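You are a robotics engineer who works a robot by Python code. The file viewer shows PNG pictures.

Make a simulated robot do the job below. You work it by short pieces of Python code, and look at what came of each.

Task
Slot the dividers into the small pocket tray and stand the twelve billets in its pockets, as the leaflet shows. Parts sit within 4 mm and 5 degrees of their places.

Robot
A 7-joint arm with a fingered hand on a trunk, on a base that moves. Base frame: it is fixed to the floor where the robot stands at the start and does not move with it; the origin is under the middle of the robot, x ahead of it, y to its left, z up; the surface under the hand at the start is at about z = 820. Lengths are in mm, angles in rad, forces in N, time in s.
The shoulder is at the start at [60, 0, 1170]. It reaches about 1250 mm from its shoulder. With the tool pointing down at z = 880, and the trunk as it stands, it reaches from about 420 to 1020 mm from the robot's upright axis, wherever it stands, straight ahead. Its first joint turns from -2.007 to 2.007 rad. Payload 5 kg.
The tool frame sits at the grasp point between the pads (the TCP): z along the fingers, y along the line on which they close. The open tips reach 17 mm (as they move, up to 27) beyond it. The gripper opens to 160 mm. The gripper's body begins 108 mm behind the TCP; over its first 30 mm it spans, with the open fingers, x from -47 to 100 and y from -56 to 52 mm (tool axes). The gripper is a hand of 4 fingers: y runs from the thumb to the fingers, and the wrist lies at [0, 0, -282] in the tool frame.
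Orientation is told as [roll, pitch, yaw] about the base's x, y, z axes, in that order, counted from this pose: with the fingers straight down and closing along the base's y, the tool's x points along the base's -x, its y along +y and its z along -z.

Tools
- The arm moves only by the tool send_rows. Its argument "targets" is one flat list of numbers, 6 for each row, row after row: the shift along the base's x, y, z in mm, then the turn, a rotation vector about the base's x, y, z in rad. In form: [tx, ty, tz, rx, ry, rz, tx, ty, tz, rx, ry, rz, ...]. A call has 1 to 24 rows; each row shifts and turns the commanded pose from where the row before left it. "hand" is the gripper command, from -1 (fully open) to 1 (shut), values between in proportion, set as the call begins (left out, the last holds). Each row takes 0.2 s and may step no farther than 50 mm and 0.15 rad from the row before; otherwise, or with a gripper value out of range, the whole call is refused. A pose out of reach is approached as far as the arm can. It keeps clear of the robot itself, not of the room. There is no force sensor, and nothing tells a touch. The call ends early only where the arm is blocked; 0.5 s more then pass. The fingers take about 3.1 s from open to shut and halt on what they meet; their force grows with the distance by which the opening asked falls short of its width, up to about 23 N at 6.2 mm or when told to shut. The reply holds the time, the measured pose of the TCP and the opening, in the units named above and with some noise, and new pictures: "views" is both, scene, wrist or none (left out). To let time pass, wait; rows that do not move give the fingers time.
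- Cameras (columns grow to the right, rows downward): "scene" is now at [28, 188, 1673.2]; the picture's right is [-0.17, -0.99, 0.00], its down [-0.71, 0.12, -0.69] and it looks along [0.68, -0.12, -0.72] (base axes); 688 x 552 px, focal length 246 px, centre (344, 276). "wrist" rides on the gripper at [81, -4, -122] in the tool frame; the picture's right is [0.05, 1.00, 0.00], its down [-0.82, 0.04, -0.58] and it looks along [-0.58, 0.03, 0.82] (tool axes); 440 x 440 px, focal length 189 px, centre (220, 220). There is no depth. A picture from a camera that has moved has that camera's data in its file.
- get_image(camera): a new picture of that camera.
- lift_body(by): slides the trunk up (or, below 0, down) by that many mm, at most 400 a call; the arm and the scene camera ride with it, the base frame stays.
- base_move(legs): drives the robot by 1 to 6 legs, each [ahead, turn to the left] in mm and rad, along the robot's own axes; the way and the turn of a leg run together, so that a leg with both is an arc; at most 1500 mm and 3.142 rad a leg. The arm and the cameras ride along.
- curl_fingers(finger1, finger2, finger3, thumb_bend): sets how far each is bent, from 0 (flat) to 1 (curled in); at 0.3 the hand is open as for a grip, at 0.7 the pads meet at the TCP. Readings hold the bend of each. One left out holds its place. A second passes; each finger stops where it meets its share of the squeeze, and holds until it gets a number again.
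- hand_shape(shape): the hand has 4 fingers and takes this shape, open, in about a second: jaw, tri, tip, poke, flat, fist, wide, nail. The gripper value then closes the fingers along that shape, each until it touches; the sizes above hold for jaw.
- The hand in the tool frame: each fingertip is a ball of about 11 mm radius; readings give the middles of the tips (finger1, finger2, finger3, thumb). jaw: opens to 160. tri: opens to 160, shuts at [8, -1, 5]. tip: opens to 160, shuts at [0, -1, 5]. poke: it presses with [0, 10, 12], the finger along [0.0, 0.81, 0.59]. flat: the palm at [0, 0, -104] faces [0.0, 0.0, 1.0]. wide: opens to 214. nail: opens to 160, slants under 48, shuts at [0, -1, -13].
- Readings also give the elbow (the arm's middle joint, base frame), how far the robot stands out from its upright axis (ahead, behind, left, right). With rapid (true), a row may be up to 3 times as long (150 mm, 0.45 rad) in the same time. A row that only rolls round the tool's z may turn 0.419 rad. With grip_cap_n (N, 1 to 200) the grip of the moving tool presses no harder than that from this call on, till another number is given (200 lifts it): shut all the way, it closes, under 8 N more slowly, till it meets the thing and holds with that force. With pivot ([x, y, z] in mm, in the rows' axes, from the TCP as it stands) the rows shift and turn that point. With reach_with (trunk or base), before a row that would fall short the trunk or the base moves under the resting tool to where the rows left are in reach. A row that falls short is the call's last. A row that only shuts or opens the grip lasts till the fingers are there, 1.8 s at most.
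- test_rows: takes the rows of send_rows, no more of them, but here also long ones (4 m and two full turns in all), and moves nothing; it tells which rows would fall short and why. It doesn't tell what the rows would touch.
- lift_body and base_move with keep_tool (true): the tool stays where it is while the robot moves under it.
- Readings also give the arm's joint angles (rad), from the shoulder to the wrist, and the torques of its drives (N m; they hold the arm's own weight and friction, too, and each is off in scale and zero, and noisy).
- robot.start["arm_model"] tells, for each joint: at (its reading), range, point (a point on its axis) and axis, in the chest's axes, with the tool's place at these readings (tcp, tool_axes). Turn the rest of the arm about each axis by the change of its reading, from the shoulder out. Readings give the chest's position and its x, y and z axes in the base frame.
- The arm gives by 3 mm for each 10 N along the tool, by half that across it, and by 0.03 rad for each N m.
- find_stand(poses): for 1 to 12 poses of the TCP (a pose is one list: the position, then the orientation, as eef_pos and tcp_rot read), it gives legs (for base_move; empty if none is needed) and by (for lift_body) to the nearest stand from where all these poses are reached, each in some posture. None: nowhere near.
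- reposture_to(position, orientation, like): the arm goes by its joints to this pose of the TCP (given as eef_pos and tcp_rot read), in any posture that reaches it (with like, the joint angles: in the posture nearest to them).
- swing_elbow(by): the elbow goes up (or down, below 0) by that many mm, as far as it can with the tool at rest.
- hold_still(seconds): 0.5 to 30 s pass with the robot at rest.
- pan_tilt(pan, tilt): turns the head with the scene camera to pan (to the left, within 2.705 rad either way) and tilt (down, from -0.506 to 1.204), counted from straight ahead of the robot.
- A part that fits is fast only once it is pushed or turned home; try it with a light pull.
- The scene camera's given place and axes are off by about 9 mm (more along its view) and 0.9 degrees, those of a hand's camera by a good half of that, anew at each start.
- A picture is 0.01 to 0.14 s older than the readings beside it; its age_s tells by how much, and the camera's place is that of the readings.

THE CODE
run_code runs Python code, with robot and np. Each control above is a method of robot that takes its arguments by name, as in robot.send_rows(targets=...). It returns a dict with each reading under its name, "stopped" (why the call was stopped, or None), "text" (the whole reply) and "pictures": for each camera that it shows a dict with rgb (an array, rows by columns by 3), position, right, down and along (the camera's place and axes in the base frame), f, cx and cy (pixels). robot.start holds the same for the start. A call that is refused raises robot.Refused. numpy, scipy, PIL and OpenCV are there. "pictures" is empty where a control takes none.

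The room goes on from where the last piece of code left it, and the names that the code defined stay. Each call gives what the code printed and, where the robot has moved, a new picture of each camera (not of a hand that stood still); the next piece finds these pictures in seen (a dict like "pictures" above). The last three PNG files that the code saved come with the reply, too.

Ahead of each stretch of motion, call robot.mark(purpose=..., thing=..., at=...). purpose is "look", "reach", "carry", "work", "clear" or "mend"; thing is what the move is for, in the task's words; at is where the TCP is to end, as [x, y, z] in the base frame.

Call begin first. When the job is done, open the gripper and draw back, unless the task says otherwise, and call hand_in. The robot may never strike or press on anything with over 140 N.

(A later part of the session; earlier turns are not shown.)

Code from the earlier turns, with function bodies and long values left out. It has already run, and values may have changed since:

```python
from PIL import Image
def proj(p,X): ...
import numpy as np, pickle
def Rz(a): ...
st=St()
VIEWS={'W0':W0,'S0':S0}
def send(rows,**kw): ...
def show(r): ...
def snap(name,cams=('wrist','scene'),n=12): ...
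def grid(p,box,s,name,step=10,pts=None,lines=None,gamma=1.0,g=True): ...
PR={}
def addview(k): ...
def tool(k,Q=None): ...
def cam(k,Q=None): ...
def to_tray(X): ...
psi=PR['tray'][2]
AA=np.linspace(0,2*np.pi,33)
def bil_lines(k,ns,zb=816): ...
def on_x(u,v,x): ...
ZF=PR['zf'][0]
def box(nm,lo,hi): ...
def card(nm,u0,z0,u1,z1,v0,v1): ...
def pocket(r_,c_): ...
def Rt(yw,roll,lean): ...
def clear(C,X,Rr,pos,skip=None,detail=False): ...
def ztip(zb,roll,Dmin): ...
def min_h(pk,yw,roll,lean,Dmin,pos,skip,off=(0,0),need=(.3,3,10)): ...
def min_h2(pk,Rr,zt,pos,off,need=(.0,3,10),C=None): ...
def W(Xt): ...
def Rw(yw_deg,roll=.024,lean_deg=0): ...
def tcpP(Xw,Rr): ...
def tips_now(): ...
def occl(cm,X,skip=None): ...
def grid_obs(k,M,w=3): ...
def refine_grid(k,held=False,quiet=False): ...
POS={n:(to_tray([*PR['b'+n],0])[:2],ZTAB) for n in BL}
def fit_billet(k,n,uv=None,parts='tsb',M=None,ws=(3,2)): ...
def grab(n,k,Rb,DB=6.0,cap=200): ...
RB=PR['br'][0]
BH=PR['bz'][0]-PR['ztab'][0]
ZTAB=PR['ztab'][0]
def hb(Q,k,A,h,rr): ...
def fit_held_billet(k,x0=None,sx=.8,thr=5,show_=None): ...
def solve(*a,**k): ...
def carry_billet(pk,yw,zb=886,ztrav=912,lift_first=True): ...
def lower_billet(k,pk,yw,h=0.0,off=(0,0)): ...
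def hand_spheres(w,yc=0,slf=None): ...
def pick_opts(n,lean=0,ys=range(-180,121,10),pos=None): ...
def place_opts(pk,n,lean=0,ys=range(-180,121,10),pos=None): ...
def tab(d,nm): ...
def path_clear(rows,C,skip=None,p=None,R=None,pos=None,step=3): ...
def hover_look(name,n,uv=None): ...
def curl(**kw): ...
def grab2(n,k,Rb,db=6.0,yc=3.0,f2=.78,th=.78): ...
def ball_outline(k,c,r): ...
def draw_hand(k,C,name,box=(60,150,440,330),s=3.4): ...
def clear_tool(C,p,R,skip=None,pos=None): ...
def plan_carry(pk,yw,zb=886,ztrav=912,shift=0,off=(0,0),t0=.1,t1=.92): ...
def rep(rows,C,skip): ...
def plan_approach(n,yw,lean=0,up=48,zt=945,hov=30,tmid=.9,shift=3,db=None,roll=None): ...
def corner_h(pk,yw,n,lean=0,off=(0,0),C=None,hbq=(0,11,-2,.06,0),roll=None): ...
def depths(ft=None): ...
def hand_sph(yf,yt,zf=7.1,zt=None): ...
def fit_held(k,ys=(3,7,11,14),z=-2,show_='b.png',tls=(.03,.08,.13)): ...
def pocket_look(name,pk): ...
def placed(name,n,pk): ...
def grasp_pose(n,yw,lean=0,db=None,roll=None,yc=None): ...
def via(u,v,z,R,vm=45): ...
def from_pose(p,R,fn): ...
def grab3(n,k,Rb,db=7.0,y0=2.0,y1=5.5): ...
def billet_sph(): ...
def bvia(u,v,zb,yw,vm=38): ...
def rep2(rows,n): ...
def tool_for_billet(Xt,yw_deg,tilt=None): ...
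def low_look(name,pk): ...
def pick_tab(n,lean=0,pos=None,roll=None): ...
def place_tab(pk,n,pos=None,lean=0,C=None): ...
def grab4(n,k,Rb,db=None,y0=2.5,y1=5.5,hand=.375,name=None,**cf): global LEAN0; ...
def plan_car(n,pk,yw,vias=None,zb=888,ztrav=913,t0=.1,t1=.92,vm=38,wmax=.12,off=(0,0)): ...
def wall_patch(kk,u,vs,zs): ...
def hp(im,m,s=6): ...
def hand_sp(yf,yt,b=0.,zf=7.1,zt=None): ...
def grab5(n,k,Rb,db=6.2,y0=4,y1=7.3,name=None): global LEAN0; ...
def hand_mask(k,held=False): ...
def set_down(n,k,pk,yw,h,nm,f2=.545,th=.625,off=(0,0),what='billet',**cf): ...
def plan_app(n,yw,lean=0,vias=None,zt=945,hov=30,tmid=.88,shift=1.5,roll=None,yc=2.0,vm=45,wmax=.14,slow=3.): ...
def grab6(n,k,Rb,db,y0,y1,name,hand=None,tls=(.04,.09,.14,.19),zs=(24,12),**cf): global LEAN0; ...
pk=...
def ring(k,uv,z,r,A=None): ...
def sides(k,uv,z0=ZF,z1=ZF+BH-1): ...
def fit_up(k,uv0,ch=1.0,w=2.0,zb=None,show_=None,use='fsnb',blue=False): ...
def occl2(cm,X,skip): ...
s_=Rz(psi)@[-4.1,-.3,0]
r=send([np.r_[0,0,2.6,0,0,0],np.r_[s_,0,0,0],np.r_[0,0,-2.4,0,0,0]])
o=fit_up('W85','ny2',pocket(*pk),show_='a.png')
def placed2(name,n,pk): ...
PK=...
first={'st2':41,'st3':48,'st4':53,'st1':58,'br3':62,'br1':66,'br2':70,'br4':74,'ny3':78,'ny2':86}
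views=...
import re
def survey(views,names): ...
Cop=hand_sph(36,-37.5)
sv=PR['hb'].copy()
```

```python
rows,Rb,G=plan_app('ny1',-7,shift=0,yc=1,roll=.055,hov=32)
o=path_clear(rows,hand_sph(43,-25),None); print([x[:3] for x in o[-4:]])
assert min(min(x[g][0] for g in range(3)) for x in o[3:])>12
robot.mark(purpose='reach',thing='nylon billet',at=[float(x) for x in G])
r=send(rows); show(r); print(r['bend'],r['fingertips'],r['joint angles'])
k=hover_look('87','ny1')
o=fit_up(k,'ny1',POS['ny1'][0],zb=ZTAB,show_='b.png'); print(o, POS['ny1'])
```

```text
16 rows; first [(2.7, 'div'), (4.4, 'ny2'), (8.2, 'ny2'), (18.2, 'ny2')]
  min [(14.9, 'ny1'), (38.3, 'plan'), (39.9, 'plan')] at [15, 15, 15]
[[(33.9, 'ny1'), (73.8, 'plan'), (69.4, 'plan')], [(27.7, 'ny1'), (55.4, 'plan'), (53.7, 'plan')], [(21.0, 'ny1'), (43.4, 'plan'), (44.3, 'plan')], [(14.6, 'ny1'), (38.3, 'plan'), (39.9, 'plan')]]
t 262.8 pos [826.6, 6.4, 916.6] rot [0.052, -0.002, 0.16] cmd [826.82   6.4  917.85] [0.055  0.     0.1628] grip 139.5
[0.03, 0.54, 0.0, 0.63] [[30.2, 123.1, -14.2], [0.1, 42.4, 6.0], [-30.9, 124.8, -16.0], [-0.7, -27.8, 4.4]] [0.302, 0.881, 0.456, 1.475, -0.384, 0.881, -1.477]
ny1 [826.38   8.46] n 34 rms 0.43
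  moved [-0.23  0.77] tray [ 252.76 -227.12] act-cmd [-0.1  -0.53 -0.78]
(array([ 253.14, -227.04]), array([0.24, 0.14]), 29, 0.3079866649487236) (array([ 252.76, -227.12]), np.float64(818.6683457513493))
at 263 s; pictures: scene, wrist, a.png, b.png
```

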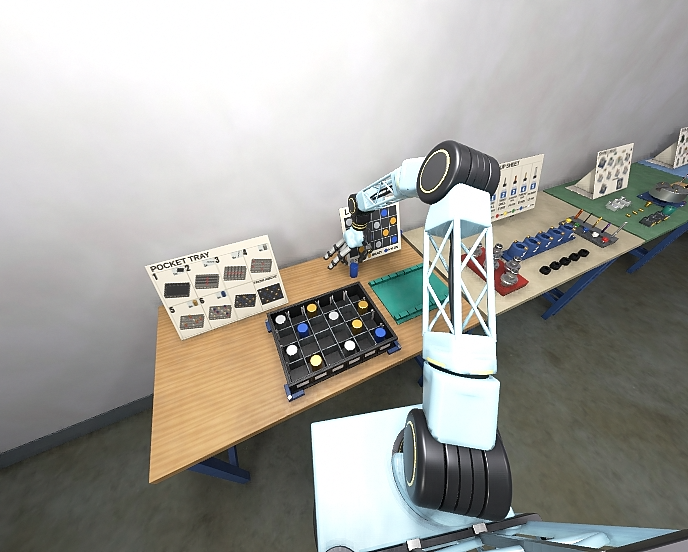

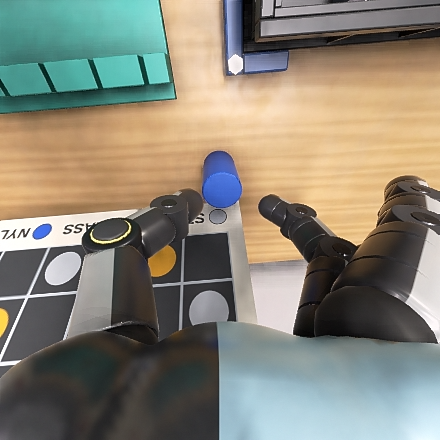

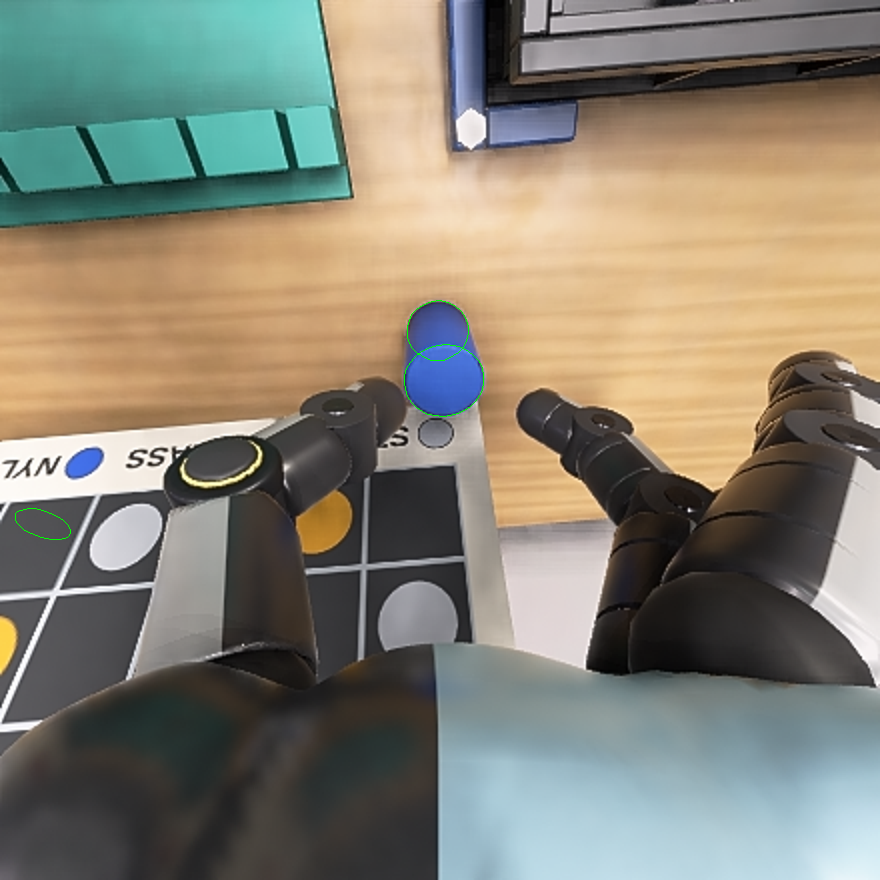

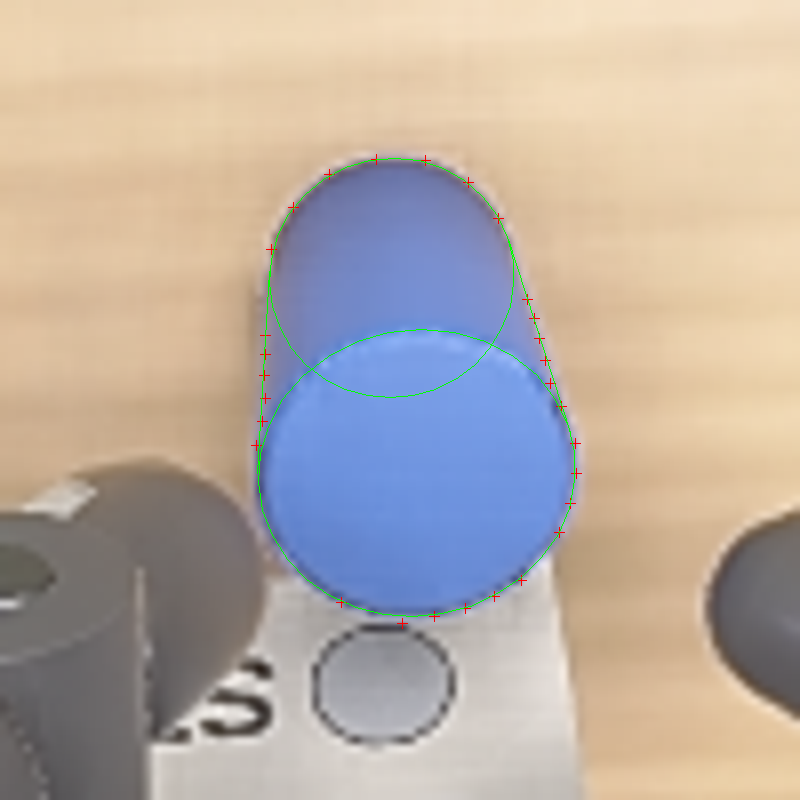

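```python
Gb=grab6('ny1',k,Rb,6.1,8.3,9.3,'88',zs=(23,11))
o=fit_up('W88','ny1',POS['ny1'][0],zb=ZTAB,show_='a.png'); print(o, POS['ny1'])
t,R=tool('W88'); print('top in tool',R.T@(W([*o[0],ZTAB+BH])-t),'axis',R.T@[0,0,-1])
```

```text
t 263.9 pos [828.1, 0.3, 885.2] rot [0.052, -0.002, 0.16] cmd [828.01  -0.64 885.9 ] [0.055  0.     0.1628] grip 139.5
   [0.03, 0.54, 0.0, 0.63] [[30.2, 123.1, -14.2], [0.1, 42.4, 6.0], [-30.9, 124.8, -16.0], [-0.7, -27.8, 4.4]]
t 264.9 pos [827.9, 0.2, 885.2] rot [0.052, -0.002, 0.16] cmd [828.01  -0.64 885.9 ] [0.055  0.     0.1628] grip 131.8
  bend [0.03, 0.56, 0.0, 0.65] [[30.2, 123.1, -14.2], [-0.3, 38.0, 5.8], [-30.9, 124.8, -16.0], [-0.5, -18.9, 2.6]]
  hb [ 0.366 11.462 -1.887  0.101  0.001] sd [0.29  0.137 0.446 0.003 0.004] n 43 low 13 rms 0.33
  top [ 253.1  -224.46  887.35] bottom [ 252.73 -227.7   819.92]
  expected top [ 0.37  8.72 -0.85] depths ([5.0, 7.5], [27.2, 29.8])
(array([ 253.13, -226.35]), array([0.29, 0.33]), 18, 0.7704834558673608) (array([ 252.76, -227.12]), np.float64(818.6683457513493))
top in tool [ 0.1   9.53 -0.81] axis [ 0.   -0.05  1.  ]
at 265 s; pictures: scene, wrist, b.png, a.png
```

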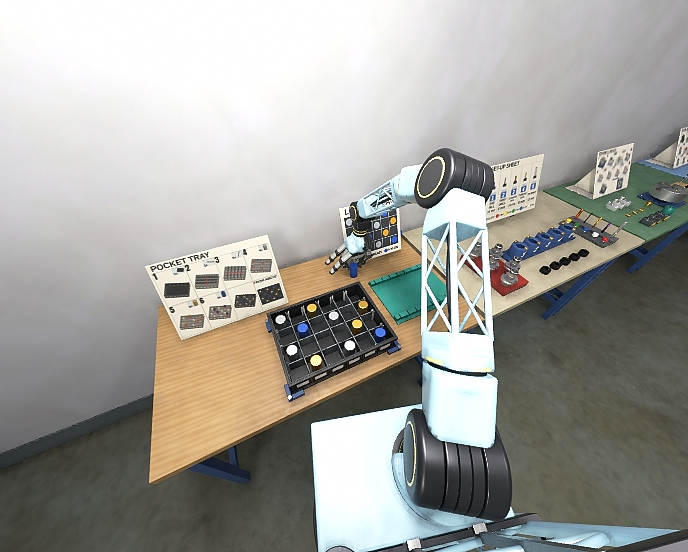

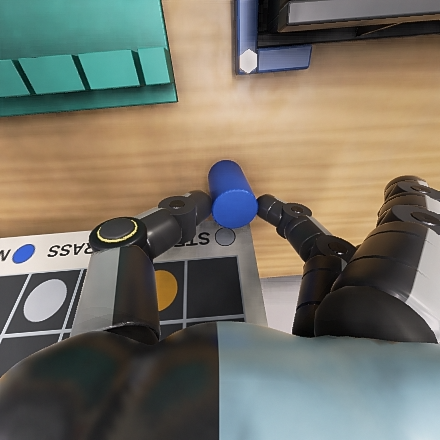

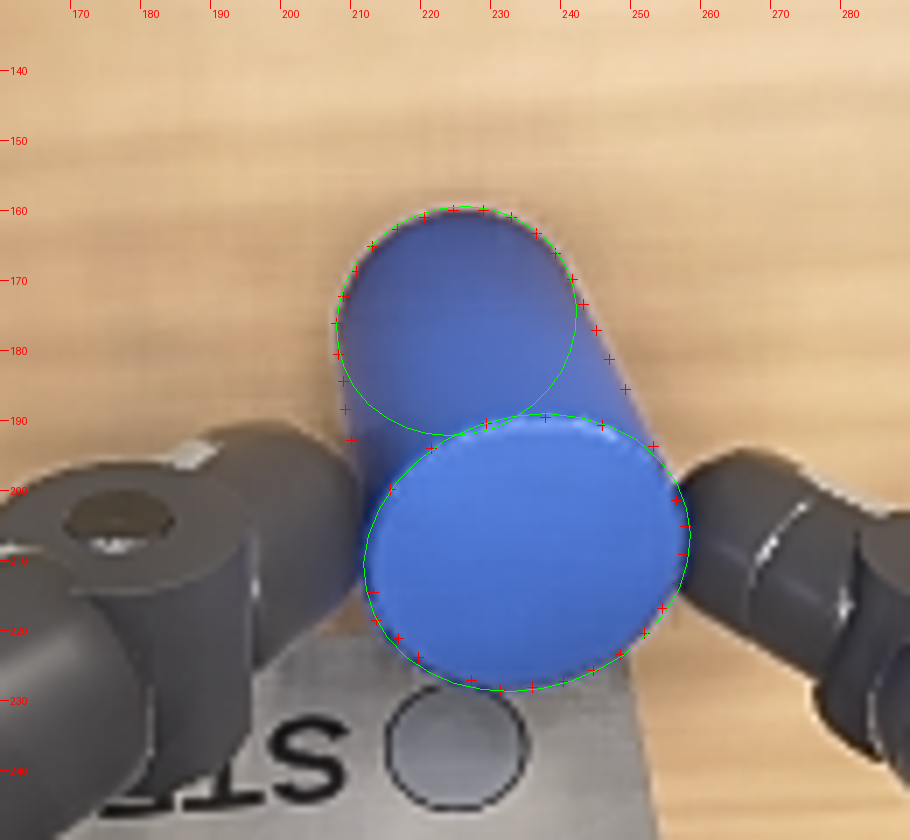

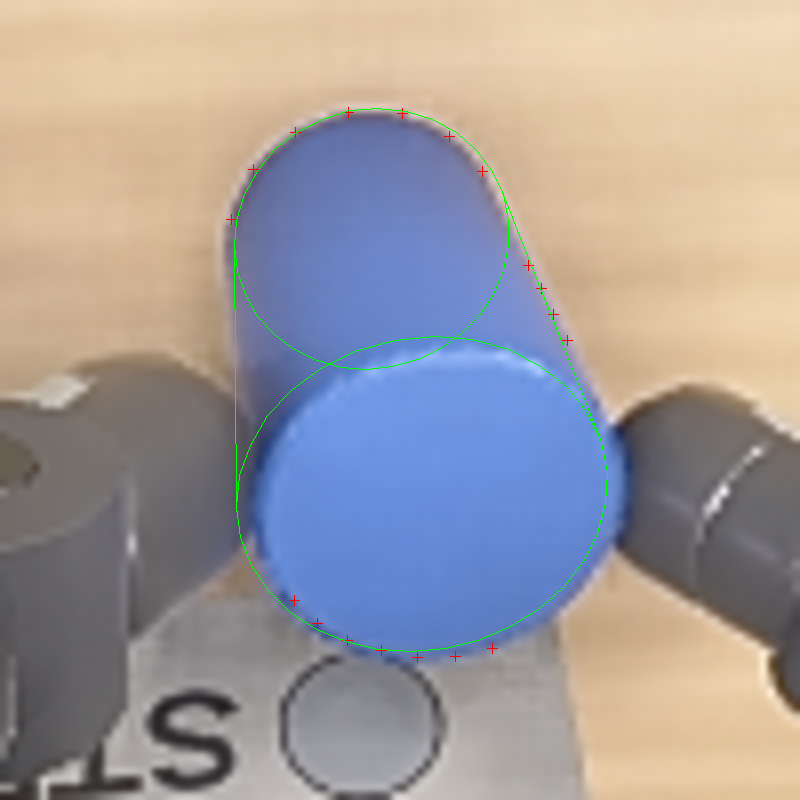

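```python
Chold=hand_sph(38,-19); pk,yw=(2,2),-48
hb_old=PR['hb'].copy(); u0,v0=POS['ny1'][0]
rows=plan_car('ny1',pk,yw,vias=[bvia(u0-8,v0+3,860,-7,22),bvia(u0-35,v0+22,903,-9,30),bvia(170,-160,914,-16,36)],wmax=.13)
robot.mark(purpose='carry',thing='nylon billet',at=[float(x) for x in tool_for_billet([*pocket(*pk),ZF+1],yw)[0]])
o=path_clear(rows,Chold,'ny1'); assert min(min(x[g][0] for g in range(3)) for x in o)>12
r=send(rows); show(r); print(r['bend'],r['fingertips'],r['joint angles'])
k=pocket_look('89',pk)
hb_new=PR['hb'].copy(); PR['hb']=hb_old
grid(VIEWS[k],(180,145,280,240),9,'b.png',lines=[proj(cam(k),hb(PR,k,AA,h,RB)) for h in(0.8,BH)],gamma=.7)
```

```text
17 rows; min [(18.2, 'plan'), (26.1, 'plan'), (29.9, 'plan')] at [0, 0, 0] end [473. 166. 952.]
  billet [(7.1, 'plan'), (8.4, 'plan'), (16.3, 'plan'), (23.8, 'plan'), (20.2, 'rim'), (21.0, 'rim'), (21.5, 'rim'), (23.7, 'st2'), (23.5, 'st2'), (23.1, 'st2'), (23.2, 'st2'), (20.2, 'div')]
every row is in reach
t 268.7 pos [472.1, 165.4, 951.9] rot [0.102, 0.0, -0.55] cmd [472.52 166.01 952.47] [ 0.1005 -0.0012 -0.5529] grip 131.4
[0.03, 0.56, 0.0, 0.65] [[30.2, 123.1, -14.2], [-0.3, 38.0, 5.8], [-30.9, 124.8, -16.0], [-0.5, -18.9, 2.6]] [-0.005, 0.323, 0.375, 2.41, -0.159, 0.353, -0.518]
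   [('T-1', 12, -0.3), ('T0', 6, 1.3), ('T1', 11, 0.1), ('S-2', 8, -0.3), ('S-1', 7, 0.3), ('S0', 5, 0.6), ('S1', 7, -0.6), ('S2', 12, 0.2)]
  act-cmd [-1.83  0.28 -1.58] [0.22 1.13 6.78]
  hb [-0.355 11.784 -1.881  0.105  0.019] sd [0.319 0.145 0.454 0.004 0.004] n 44 low 13 rms 0.46
  top [-35.46  31.86 953.94] bottom [-36.54  32.55 886.45]
  pocket [-34.45  31.34] depths ([4.9, 7.7], [26.9, 30.0])
at 269 s; pictures: scene, wrist, a.png, b.png
```

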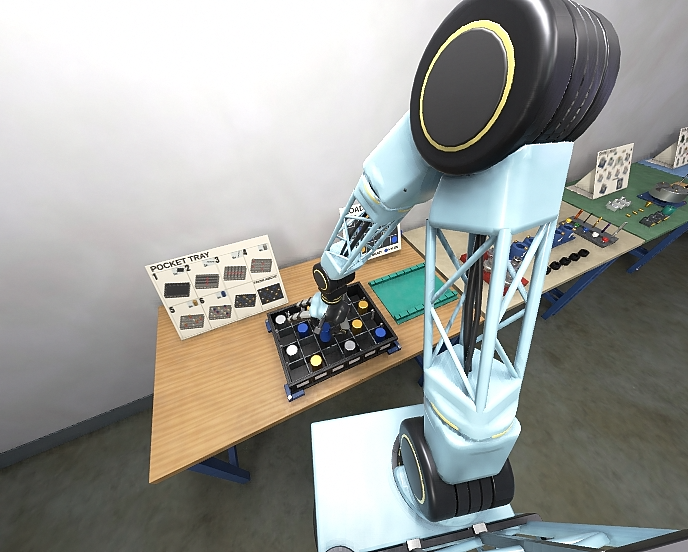

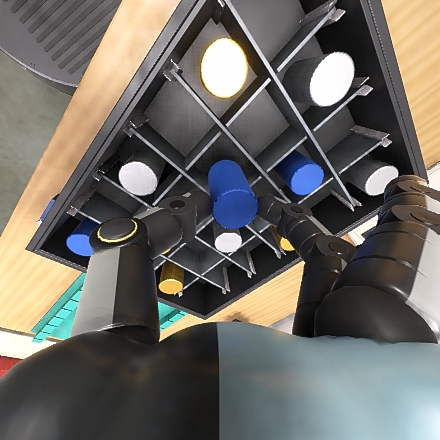

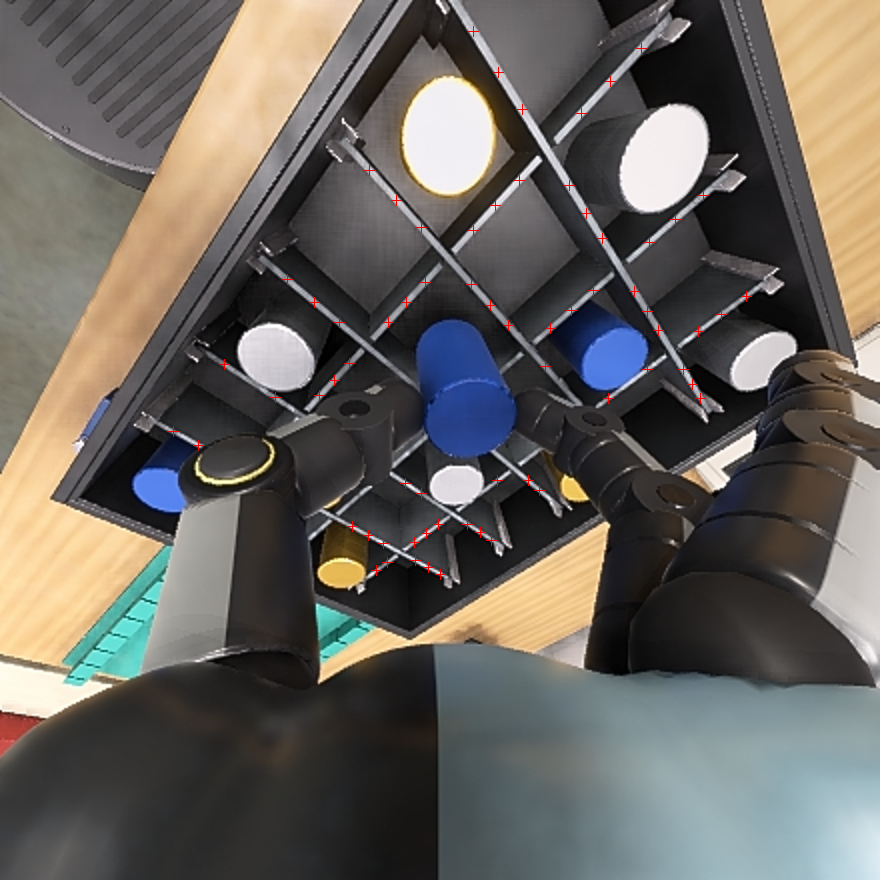

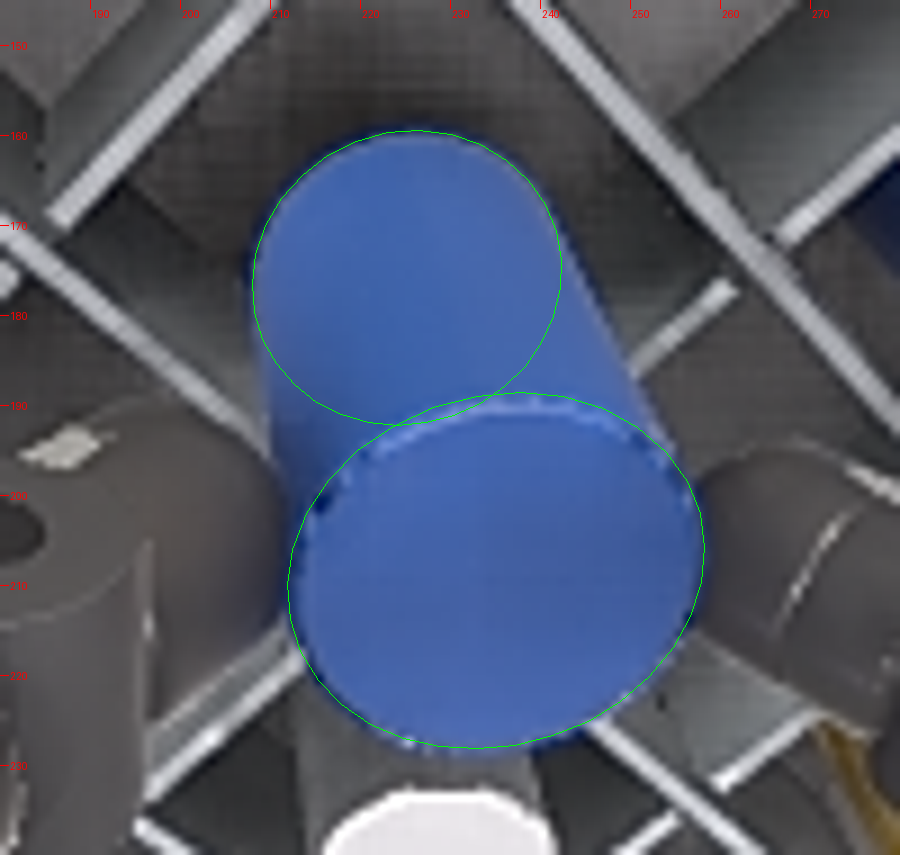

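```python
PR['hb']=np.array([0,11.6,-1.5,.103,.008])
r=lower_billet(k,pk,yw,h=1.0,off=(-.45,-.4))
k,c=low_look('90a',pk)
o=fit_up(k,'ny1',pocket(*pk),show_='a.png'); print(o[0]-pocket(*pk),o[1:])
```

```text
corr [  1.12  -0.75 -62.84] [-1.63 -8.2  -7.12]
t 270.4 pos [472.6, 165.2, 888.1] rot [0.103, -0.006, -0.559] cmd [473.64 165.27 889.63] [ 0.1035 -0.009  -0.56  ] grip 131.4
[[30.2, 123.1, -14.2], [-0.3, 38.0, 5.8], [-30.9, 124.8, -16.0], [-0.5, -18.9, 2.6]] [-1.55, -27.76, 2.28, -5.3, -0.09, -0.37, 0.26]
   [('T-1', 5, -0.8), ('T0', 10, 0.9), ('T1', 7, -0.2), ('S-2', 8, -0.4), ('S-1', 7, 0.3), ('S0', 7, 0.5), ('S1', 6, -1.2), ('S2', 8, 0.4)]
  act-cmd [-1.62  0.23 -1.16] [-0.42  2.24  3.21]
  by old in-hand pose: bottom off [-0.31 -0.55] h 1.4 top off [-0.23 -0.53]
[ 1.58 -0.85] (array([0.3 , 0.21]), 16, 0.45185455528636204)
at 270 s; pictures: scene, wrist, b.png, a.png
```

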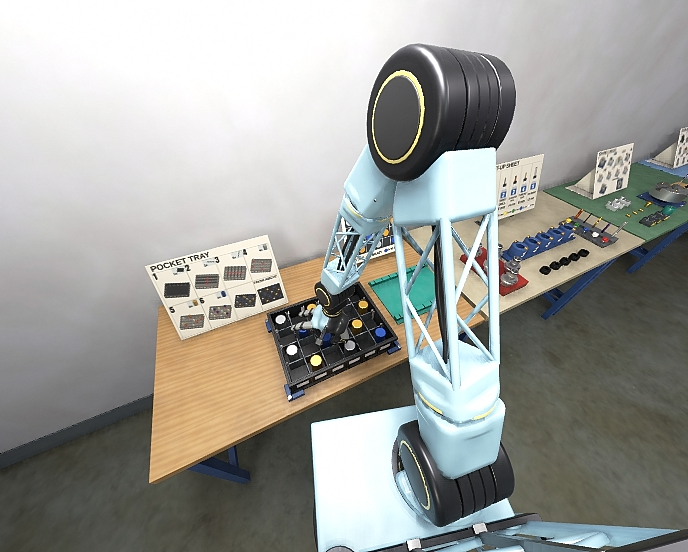

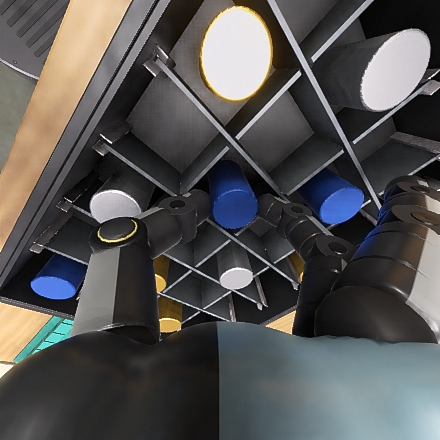

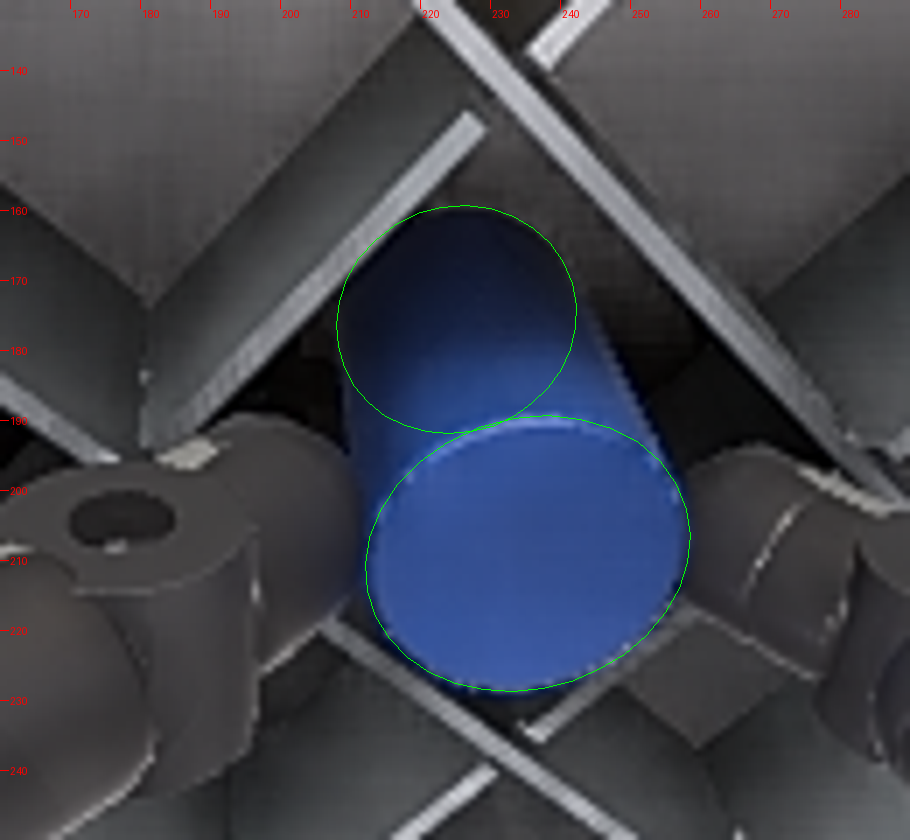

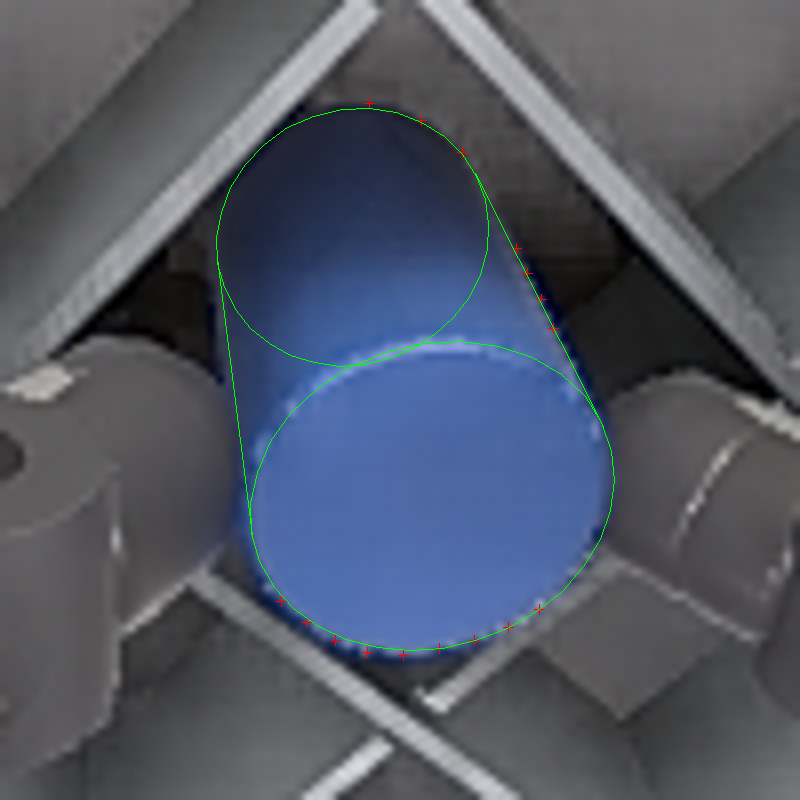

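```python
robot.mark(purpose='clear',thing='nylon billet',at=[float(st.p[0]),float(st.p[1]),float(st.p[2]+48)])
curl(finger2=.545,thumb_bend=.63); print(st.last['joint torques'])
k=placed2('90b','ny1',pk); PK['ny1']=pk; first['ny1']=90
survey(['W89','W90a','W90b'],['ny3','ny2','st1','br1'])
```

```text
t 271.7 pos [472.3, 164.8, 890.5] rot [0.103, -0.008, -0.559] cmd [473.64 165.27 889.63] [ 0.1035 -0.009  -0.56  ] grip 133.7
  bend [0.03, 0.54, 0.0, 0.64] [[30.2, 123.1, -14.2], [-0.3, 42.9, 5.6], [-30.9, 124.8, -16.0], [-0.3, -21.4, 2.1]]
[-0.83, -25.91, -0.06, -5.39, -0.14, -0.15, 0.18]
   [('T-1', 5, -0.6), ('T0', 9, 0.7), ('T1', 7, -0.3), ('S-2', 8, -0.4), ('S-1', 7, 0.4), ('S0', 8, 0.6), ('S1', 6, -1.3), ('S2', 8, 0.3)]
  act-cmd [-1.55  0.56 -0.56] [-0.54  1.27  2.63]
  off [ 1.81 -0.46] 1.9 (array([0.27, 0.16]), 20, 0.32464388850379033)
ny3 (3, 5) median [0.7 0.6] n 3 89(1.7,1.2) 90a(0.7,0.6) 90b(0.6,0.5)
ny2 (1, 1) median [0.4 0.5] n 3 89(2.8,0.8) 90a(0.1,0.3) 90b(0.4,0.5)
st1 (3, 3) median [1.7 0. ] n 3 89(2.2,0.2) 90a(1.7,0.0) 90b(1.7,-0.2)
at 272 s; pictures: scene, wrist, a.png
```

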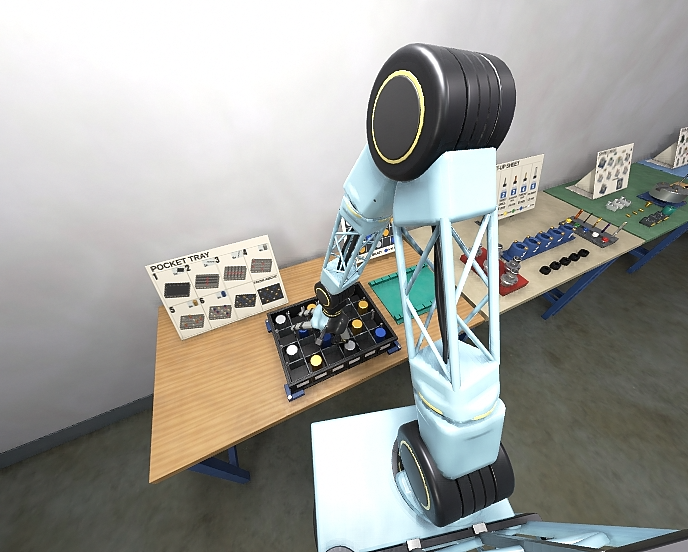

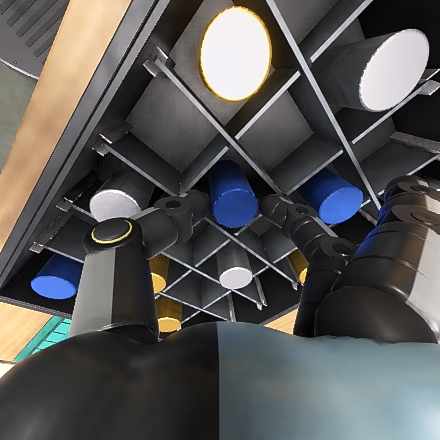

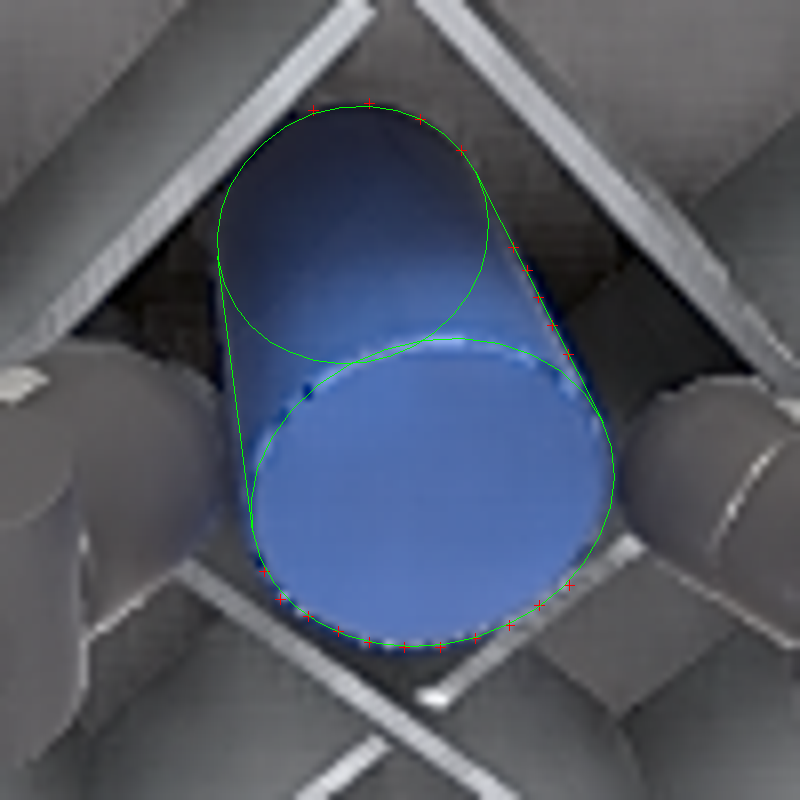

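```python
X=np.r_[PR['bny4'],850.]
L=[]
for kk in VIEWS:
    try: cm=cam(kk)
    except Exception: continue
    dz=(X-cm['position'])@cm['along']
    if dz>50:
        P=proj(cm,[X])[0]; Hh,Ww=VIEWS[kk]['rgb'].shape[:2]
        if 5<P[0]<Ww-5 and 5<P[1]<(Hh-5 if kk[0]=='S' else 325): L.append((kk,np.round(P),round(float(np.linalg.norm(X-cm['position'])))))
print(L)
snap('91',('scene',)); addview('S91')
ims=[]
for kk in('S71','S75','S91'):
    P=proj(cam(kk),[X])[0].astype(int); ims.append(grid(VIEWS[kk],(P[0]-70,P[1]-60,P[0]+60,P[1]+60),3.6,None,lines=bil_lines(kk,['ny4'],ZTAB),g=False))
o=Image.new('RGB',(sum(m.width for m in ims),ims[0].height))
for i,m in enumerate(ims): o.paste(m,(i*m.width,0))
o.save('a.png')
```

```text
[('W0', array([167., 288.]), 628), ('S0', array([397., 237.]), 1393), ('W1', array([191., 286.]), 546), ('W2', array([208., 308.]), 486), ('W5', array([170., 313.]), 614), ('S5', array([397., 237.]), 1393), ('S6', array([397., 237.]), 1393), ('S7', array([397., 237.]), 1394), ('S8', array([397., 237.]), 1394), ('S9', array([397., 237.]), 1393), ('S11', array([397., 237.]), 1393), ('S12', array([397., 237.]), 1393), ('S13', array([397., 237.]), 1393), ('S15', array([397., 237.]), 1393), ('S17', array([397., 237.]), 1393), ('S18', array([397., 237.]), 1393), ('S19', array([397., 237.]), 1393), ('S20', array([397., 237.]), 1393), ('S21', array([397., 237.]), 1393), ('S22', array([397., 237.]), 1393), ('S23', array([397., 237.]), 1393), ('S24', array([397., 237.]), 1393), ('S25', array([397., 237.]), 1393), ('S26', array([397., 237.]), 1393), ('S27', array([397., 237.]), 1393), ('S28', array([397., 237.]), 1393), ('S29', array([397., 237.]), 1393), ('S30', array([397., 237.]), 1393), ('S31', array([397., 237.]), 1393), ('S32', array([397., 237.]), 1393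), ('W33', array([ 50., 323.]), 548), ('S33', array([397., 237.]), 1393), ('W34', array([ 51., 323.]), 548), ('W37', array([ 48., 323.]), 539), ('S37', array([397., 237.]), 1393), ('S38', array([397., 237.]), 1393), ('S42', array([397., 237.]), 1393), ('S49', array([397., 237.]), 1393), ('S54', array([397., 237.]), 1393), ('S59', array([397., 237.]), 1393), ('S63', array([397., 237.]), 1393), ('W67', array([232., 294.]), 551), ('S67', array([397., 237.]), 1393), ('W68', array([219., 308.]), 533), ('W69', array([289., 287.]), 685), ('W70a', array([296., 307.]), 665), ('W70b', array([296., 308.]), 667), ('S71', array([397., 237.]), 1393), ('S75', array([397., 237.]), 1393), ('S79', array([397., 237.]), 1393), ('W87', array([  5., 278.]), 443), ('S87', array([397., 237.]), 1393)]
at 272 s; pictures: a.png
```

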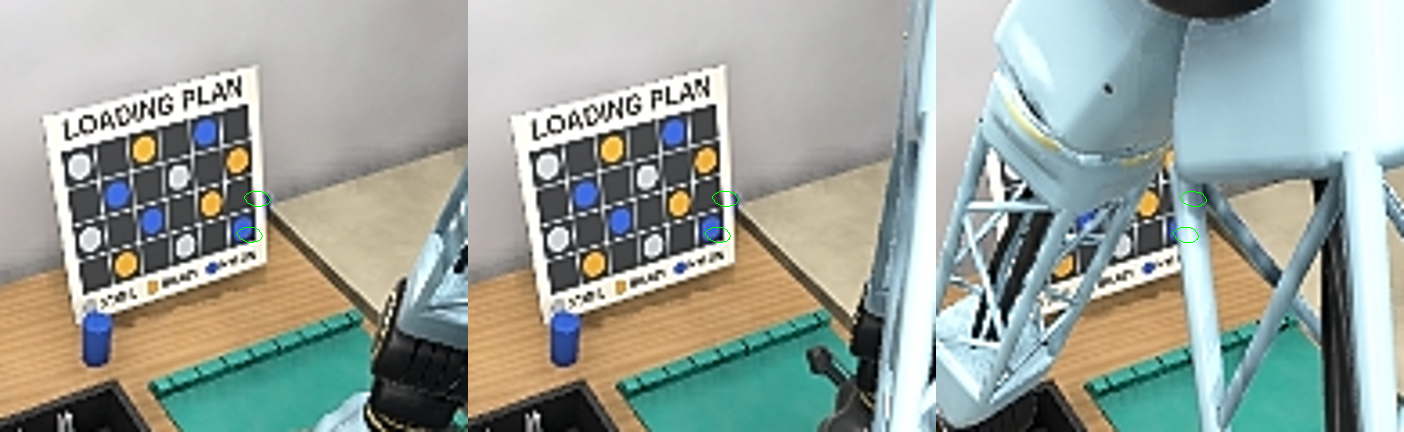

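```python
ims=[]
for kk in('W0','W1','W2','W5','W67','W68'):
    P=proj(cam(kk),[X])[0].astype(int); ims.append(grid(VIEWS[kk],(P[0]-45,P[1]-50,P[0]+45,P[1]+30),5,None,lines=bil_lines(kk,['ny4'],ZTAB),g=False,gamma=.8))
o=Image.new('RGB',(ims[0].width*3,ims[0].height*2))
for i,m in enumerate(ims): o.paste(m,((i%3)*m.width,(i//3)*m.height))
o.save('a.png')
grid(VIEWS['W68'],(150,200,300,330),7,'b.png',g=False,gamma=.8)
```

```text
at 272 s; pictures: a.png, b.png
```

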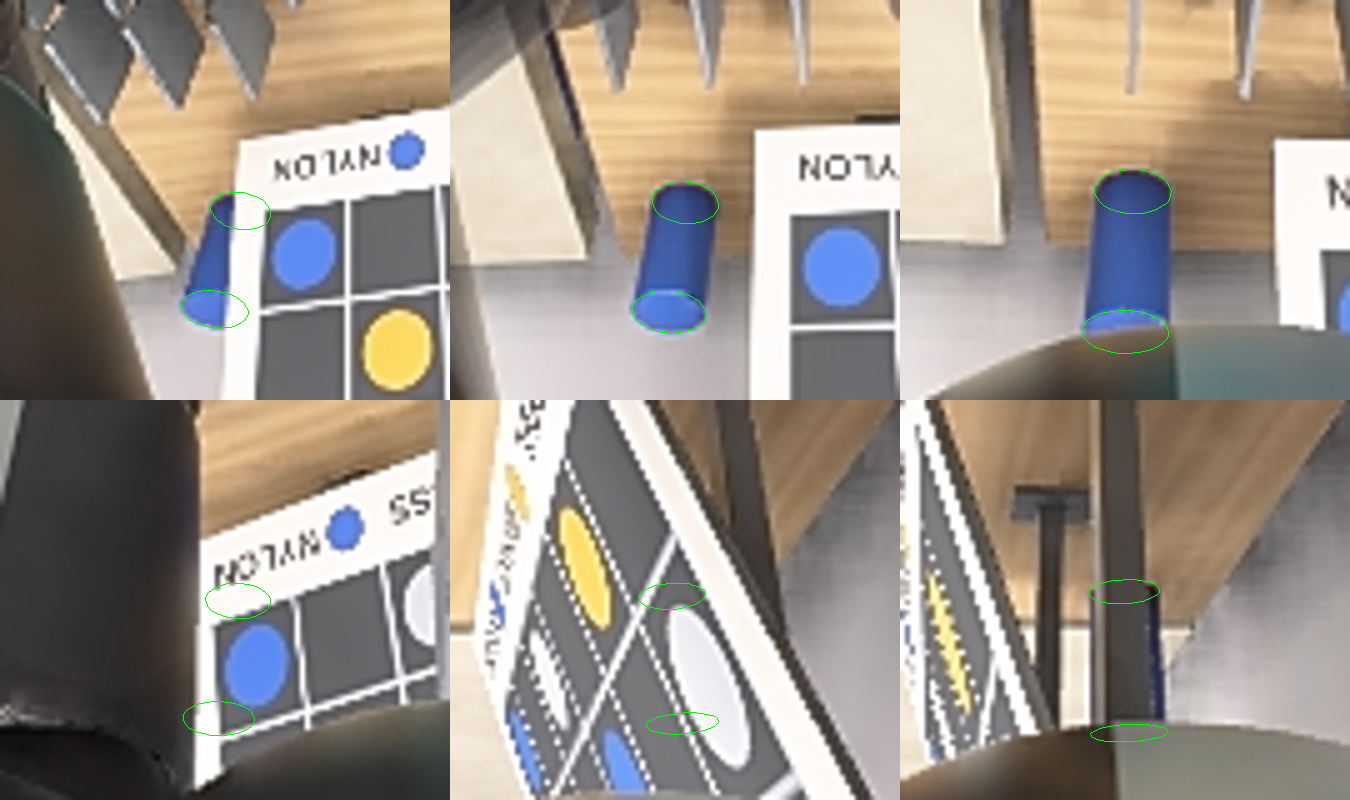

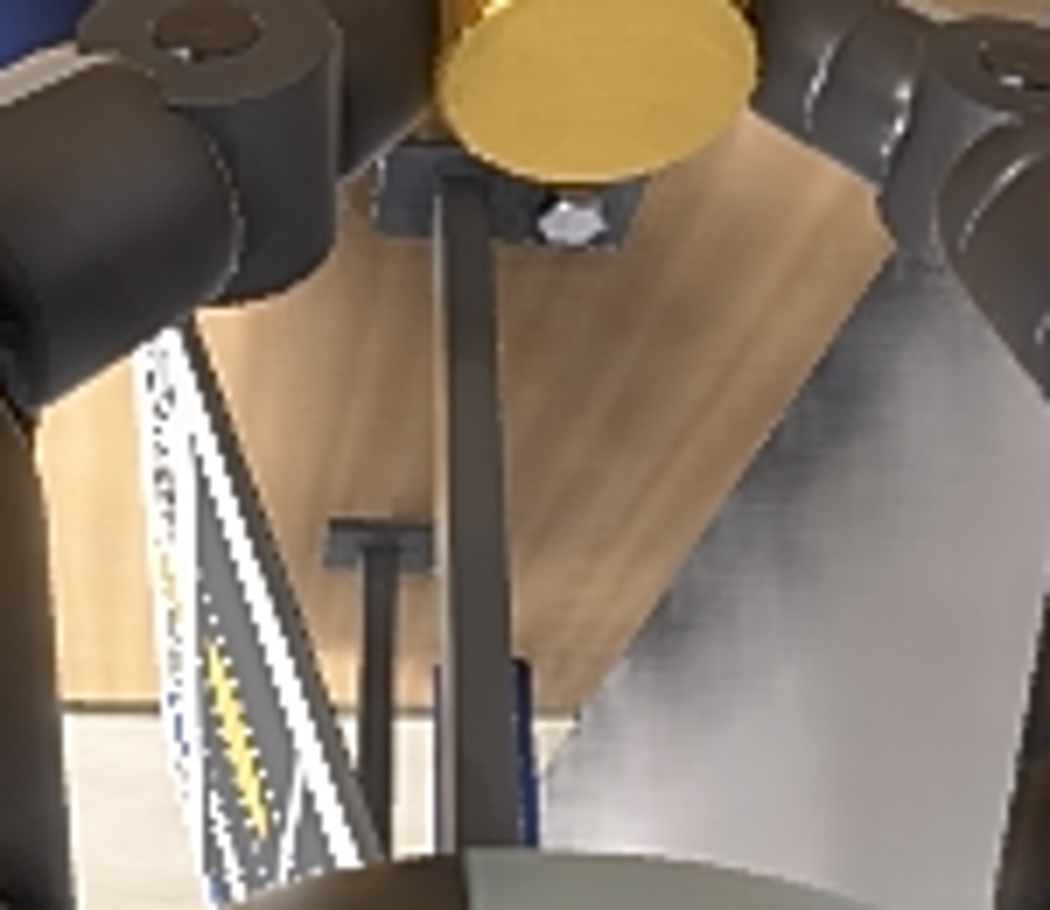

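```python
cm=cam('S91')
L=[proj(cm,[W([u,v,z]) for v in(500,1500)]) for u,z in((460,0),(480,0),(460,100),(480,100))]
grid(VIEWS['S91'],(0,370,170,500),7,'a.png',lines=L[:2],gamma=.8)
print(robot.start['arm_model'])
print(to_tray(PR['cardBR']))
# card's right edge in hand pictures
E=[W([277+.41*(z-865),-513,z]) for z in(865,1115)]
ims=[]
for kk in('S71','W1','W2'):
    P=proj(cam(kk),[E[0],E[0]+.3*(E[1]-E[0]),E[1]]); c=(P[0]).astype(int); ims.append(grid(VIEWS[kk],(c[0]-40,c[1]-(65 if kk[0]=='S' else 15),c[0]+40,c[1]+(15 if kk[0]=='S' else 65)),5.5,None,lines=[P if kk[0]=='S' else P[:2]],g=False))
o=Image.new('RGB',(sum(m.width for m in ims),ims[0].height))
for i,m in enumerate(ims): o.paste(m,(i*m.width,0))
o.save('b.png')
```

```text
{'at': [0.62256, 0.37874, 0.45797, 1.9635, -0.21886, 0.84718, -1.61792], 'range': [[-1.95477, 1.95477], [-0.31416, 2.70526], [-2.56563, 2.56563], [0.03491, 2.56563], [-2.86234, 2.86234], [-2.00713, 2.00713], [-3.00197, 3.00197]], 'point': [[59.9, 0.0, -99.9], [59.9, 0.0, 0.1], [104.9, -32.3, 139.2], [250.2, -113.1, 449.6], [388.1, -128.9, 383.6], [622.7, -139.8, 176.2], [622.7, -139.7, 106.2]], 'axis': [[0.0001, 0.0, -1.0], [0.5831, 0.8124, 0.0], [0.3003, -0.2156, 0.9292], [0.1893, 0.9682, 0.1635], [0.7488, -0.0347, -0.6619], [0.0469, 0.9989, 0.0008], [0.0002, 0.0008, -1.0]], 'slides': [False, False, False, False, False, False, False], 'tcp': [622.8, -139.6, -105.5], 'tool_axes': [[-1.0, -0.0002, -0.0002], [-0.0002, 1.0, 0.0008], [0.0002, 0.0008, -1.0]]}
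[ 277.28 -509.89  864.8 ]
at 272 s; pictures: a.png, b.png
```

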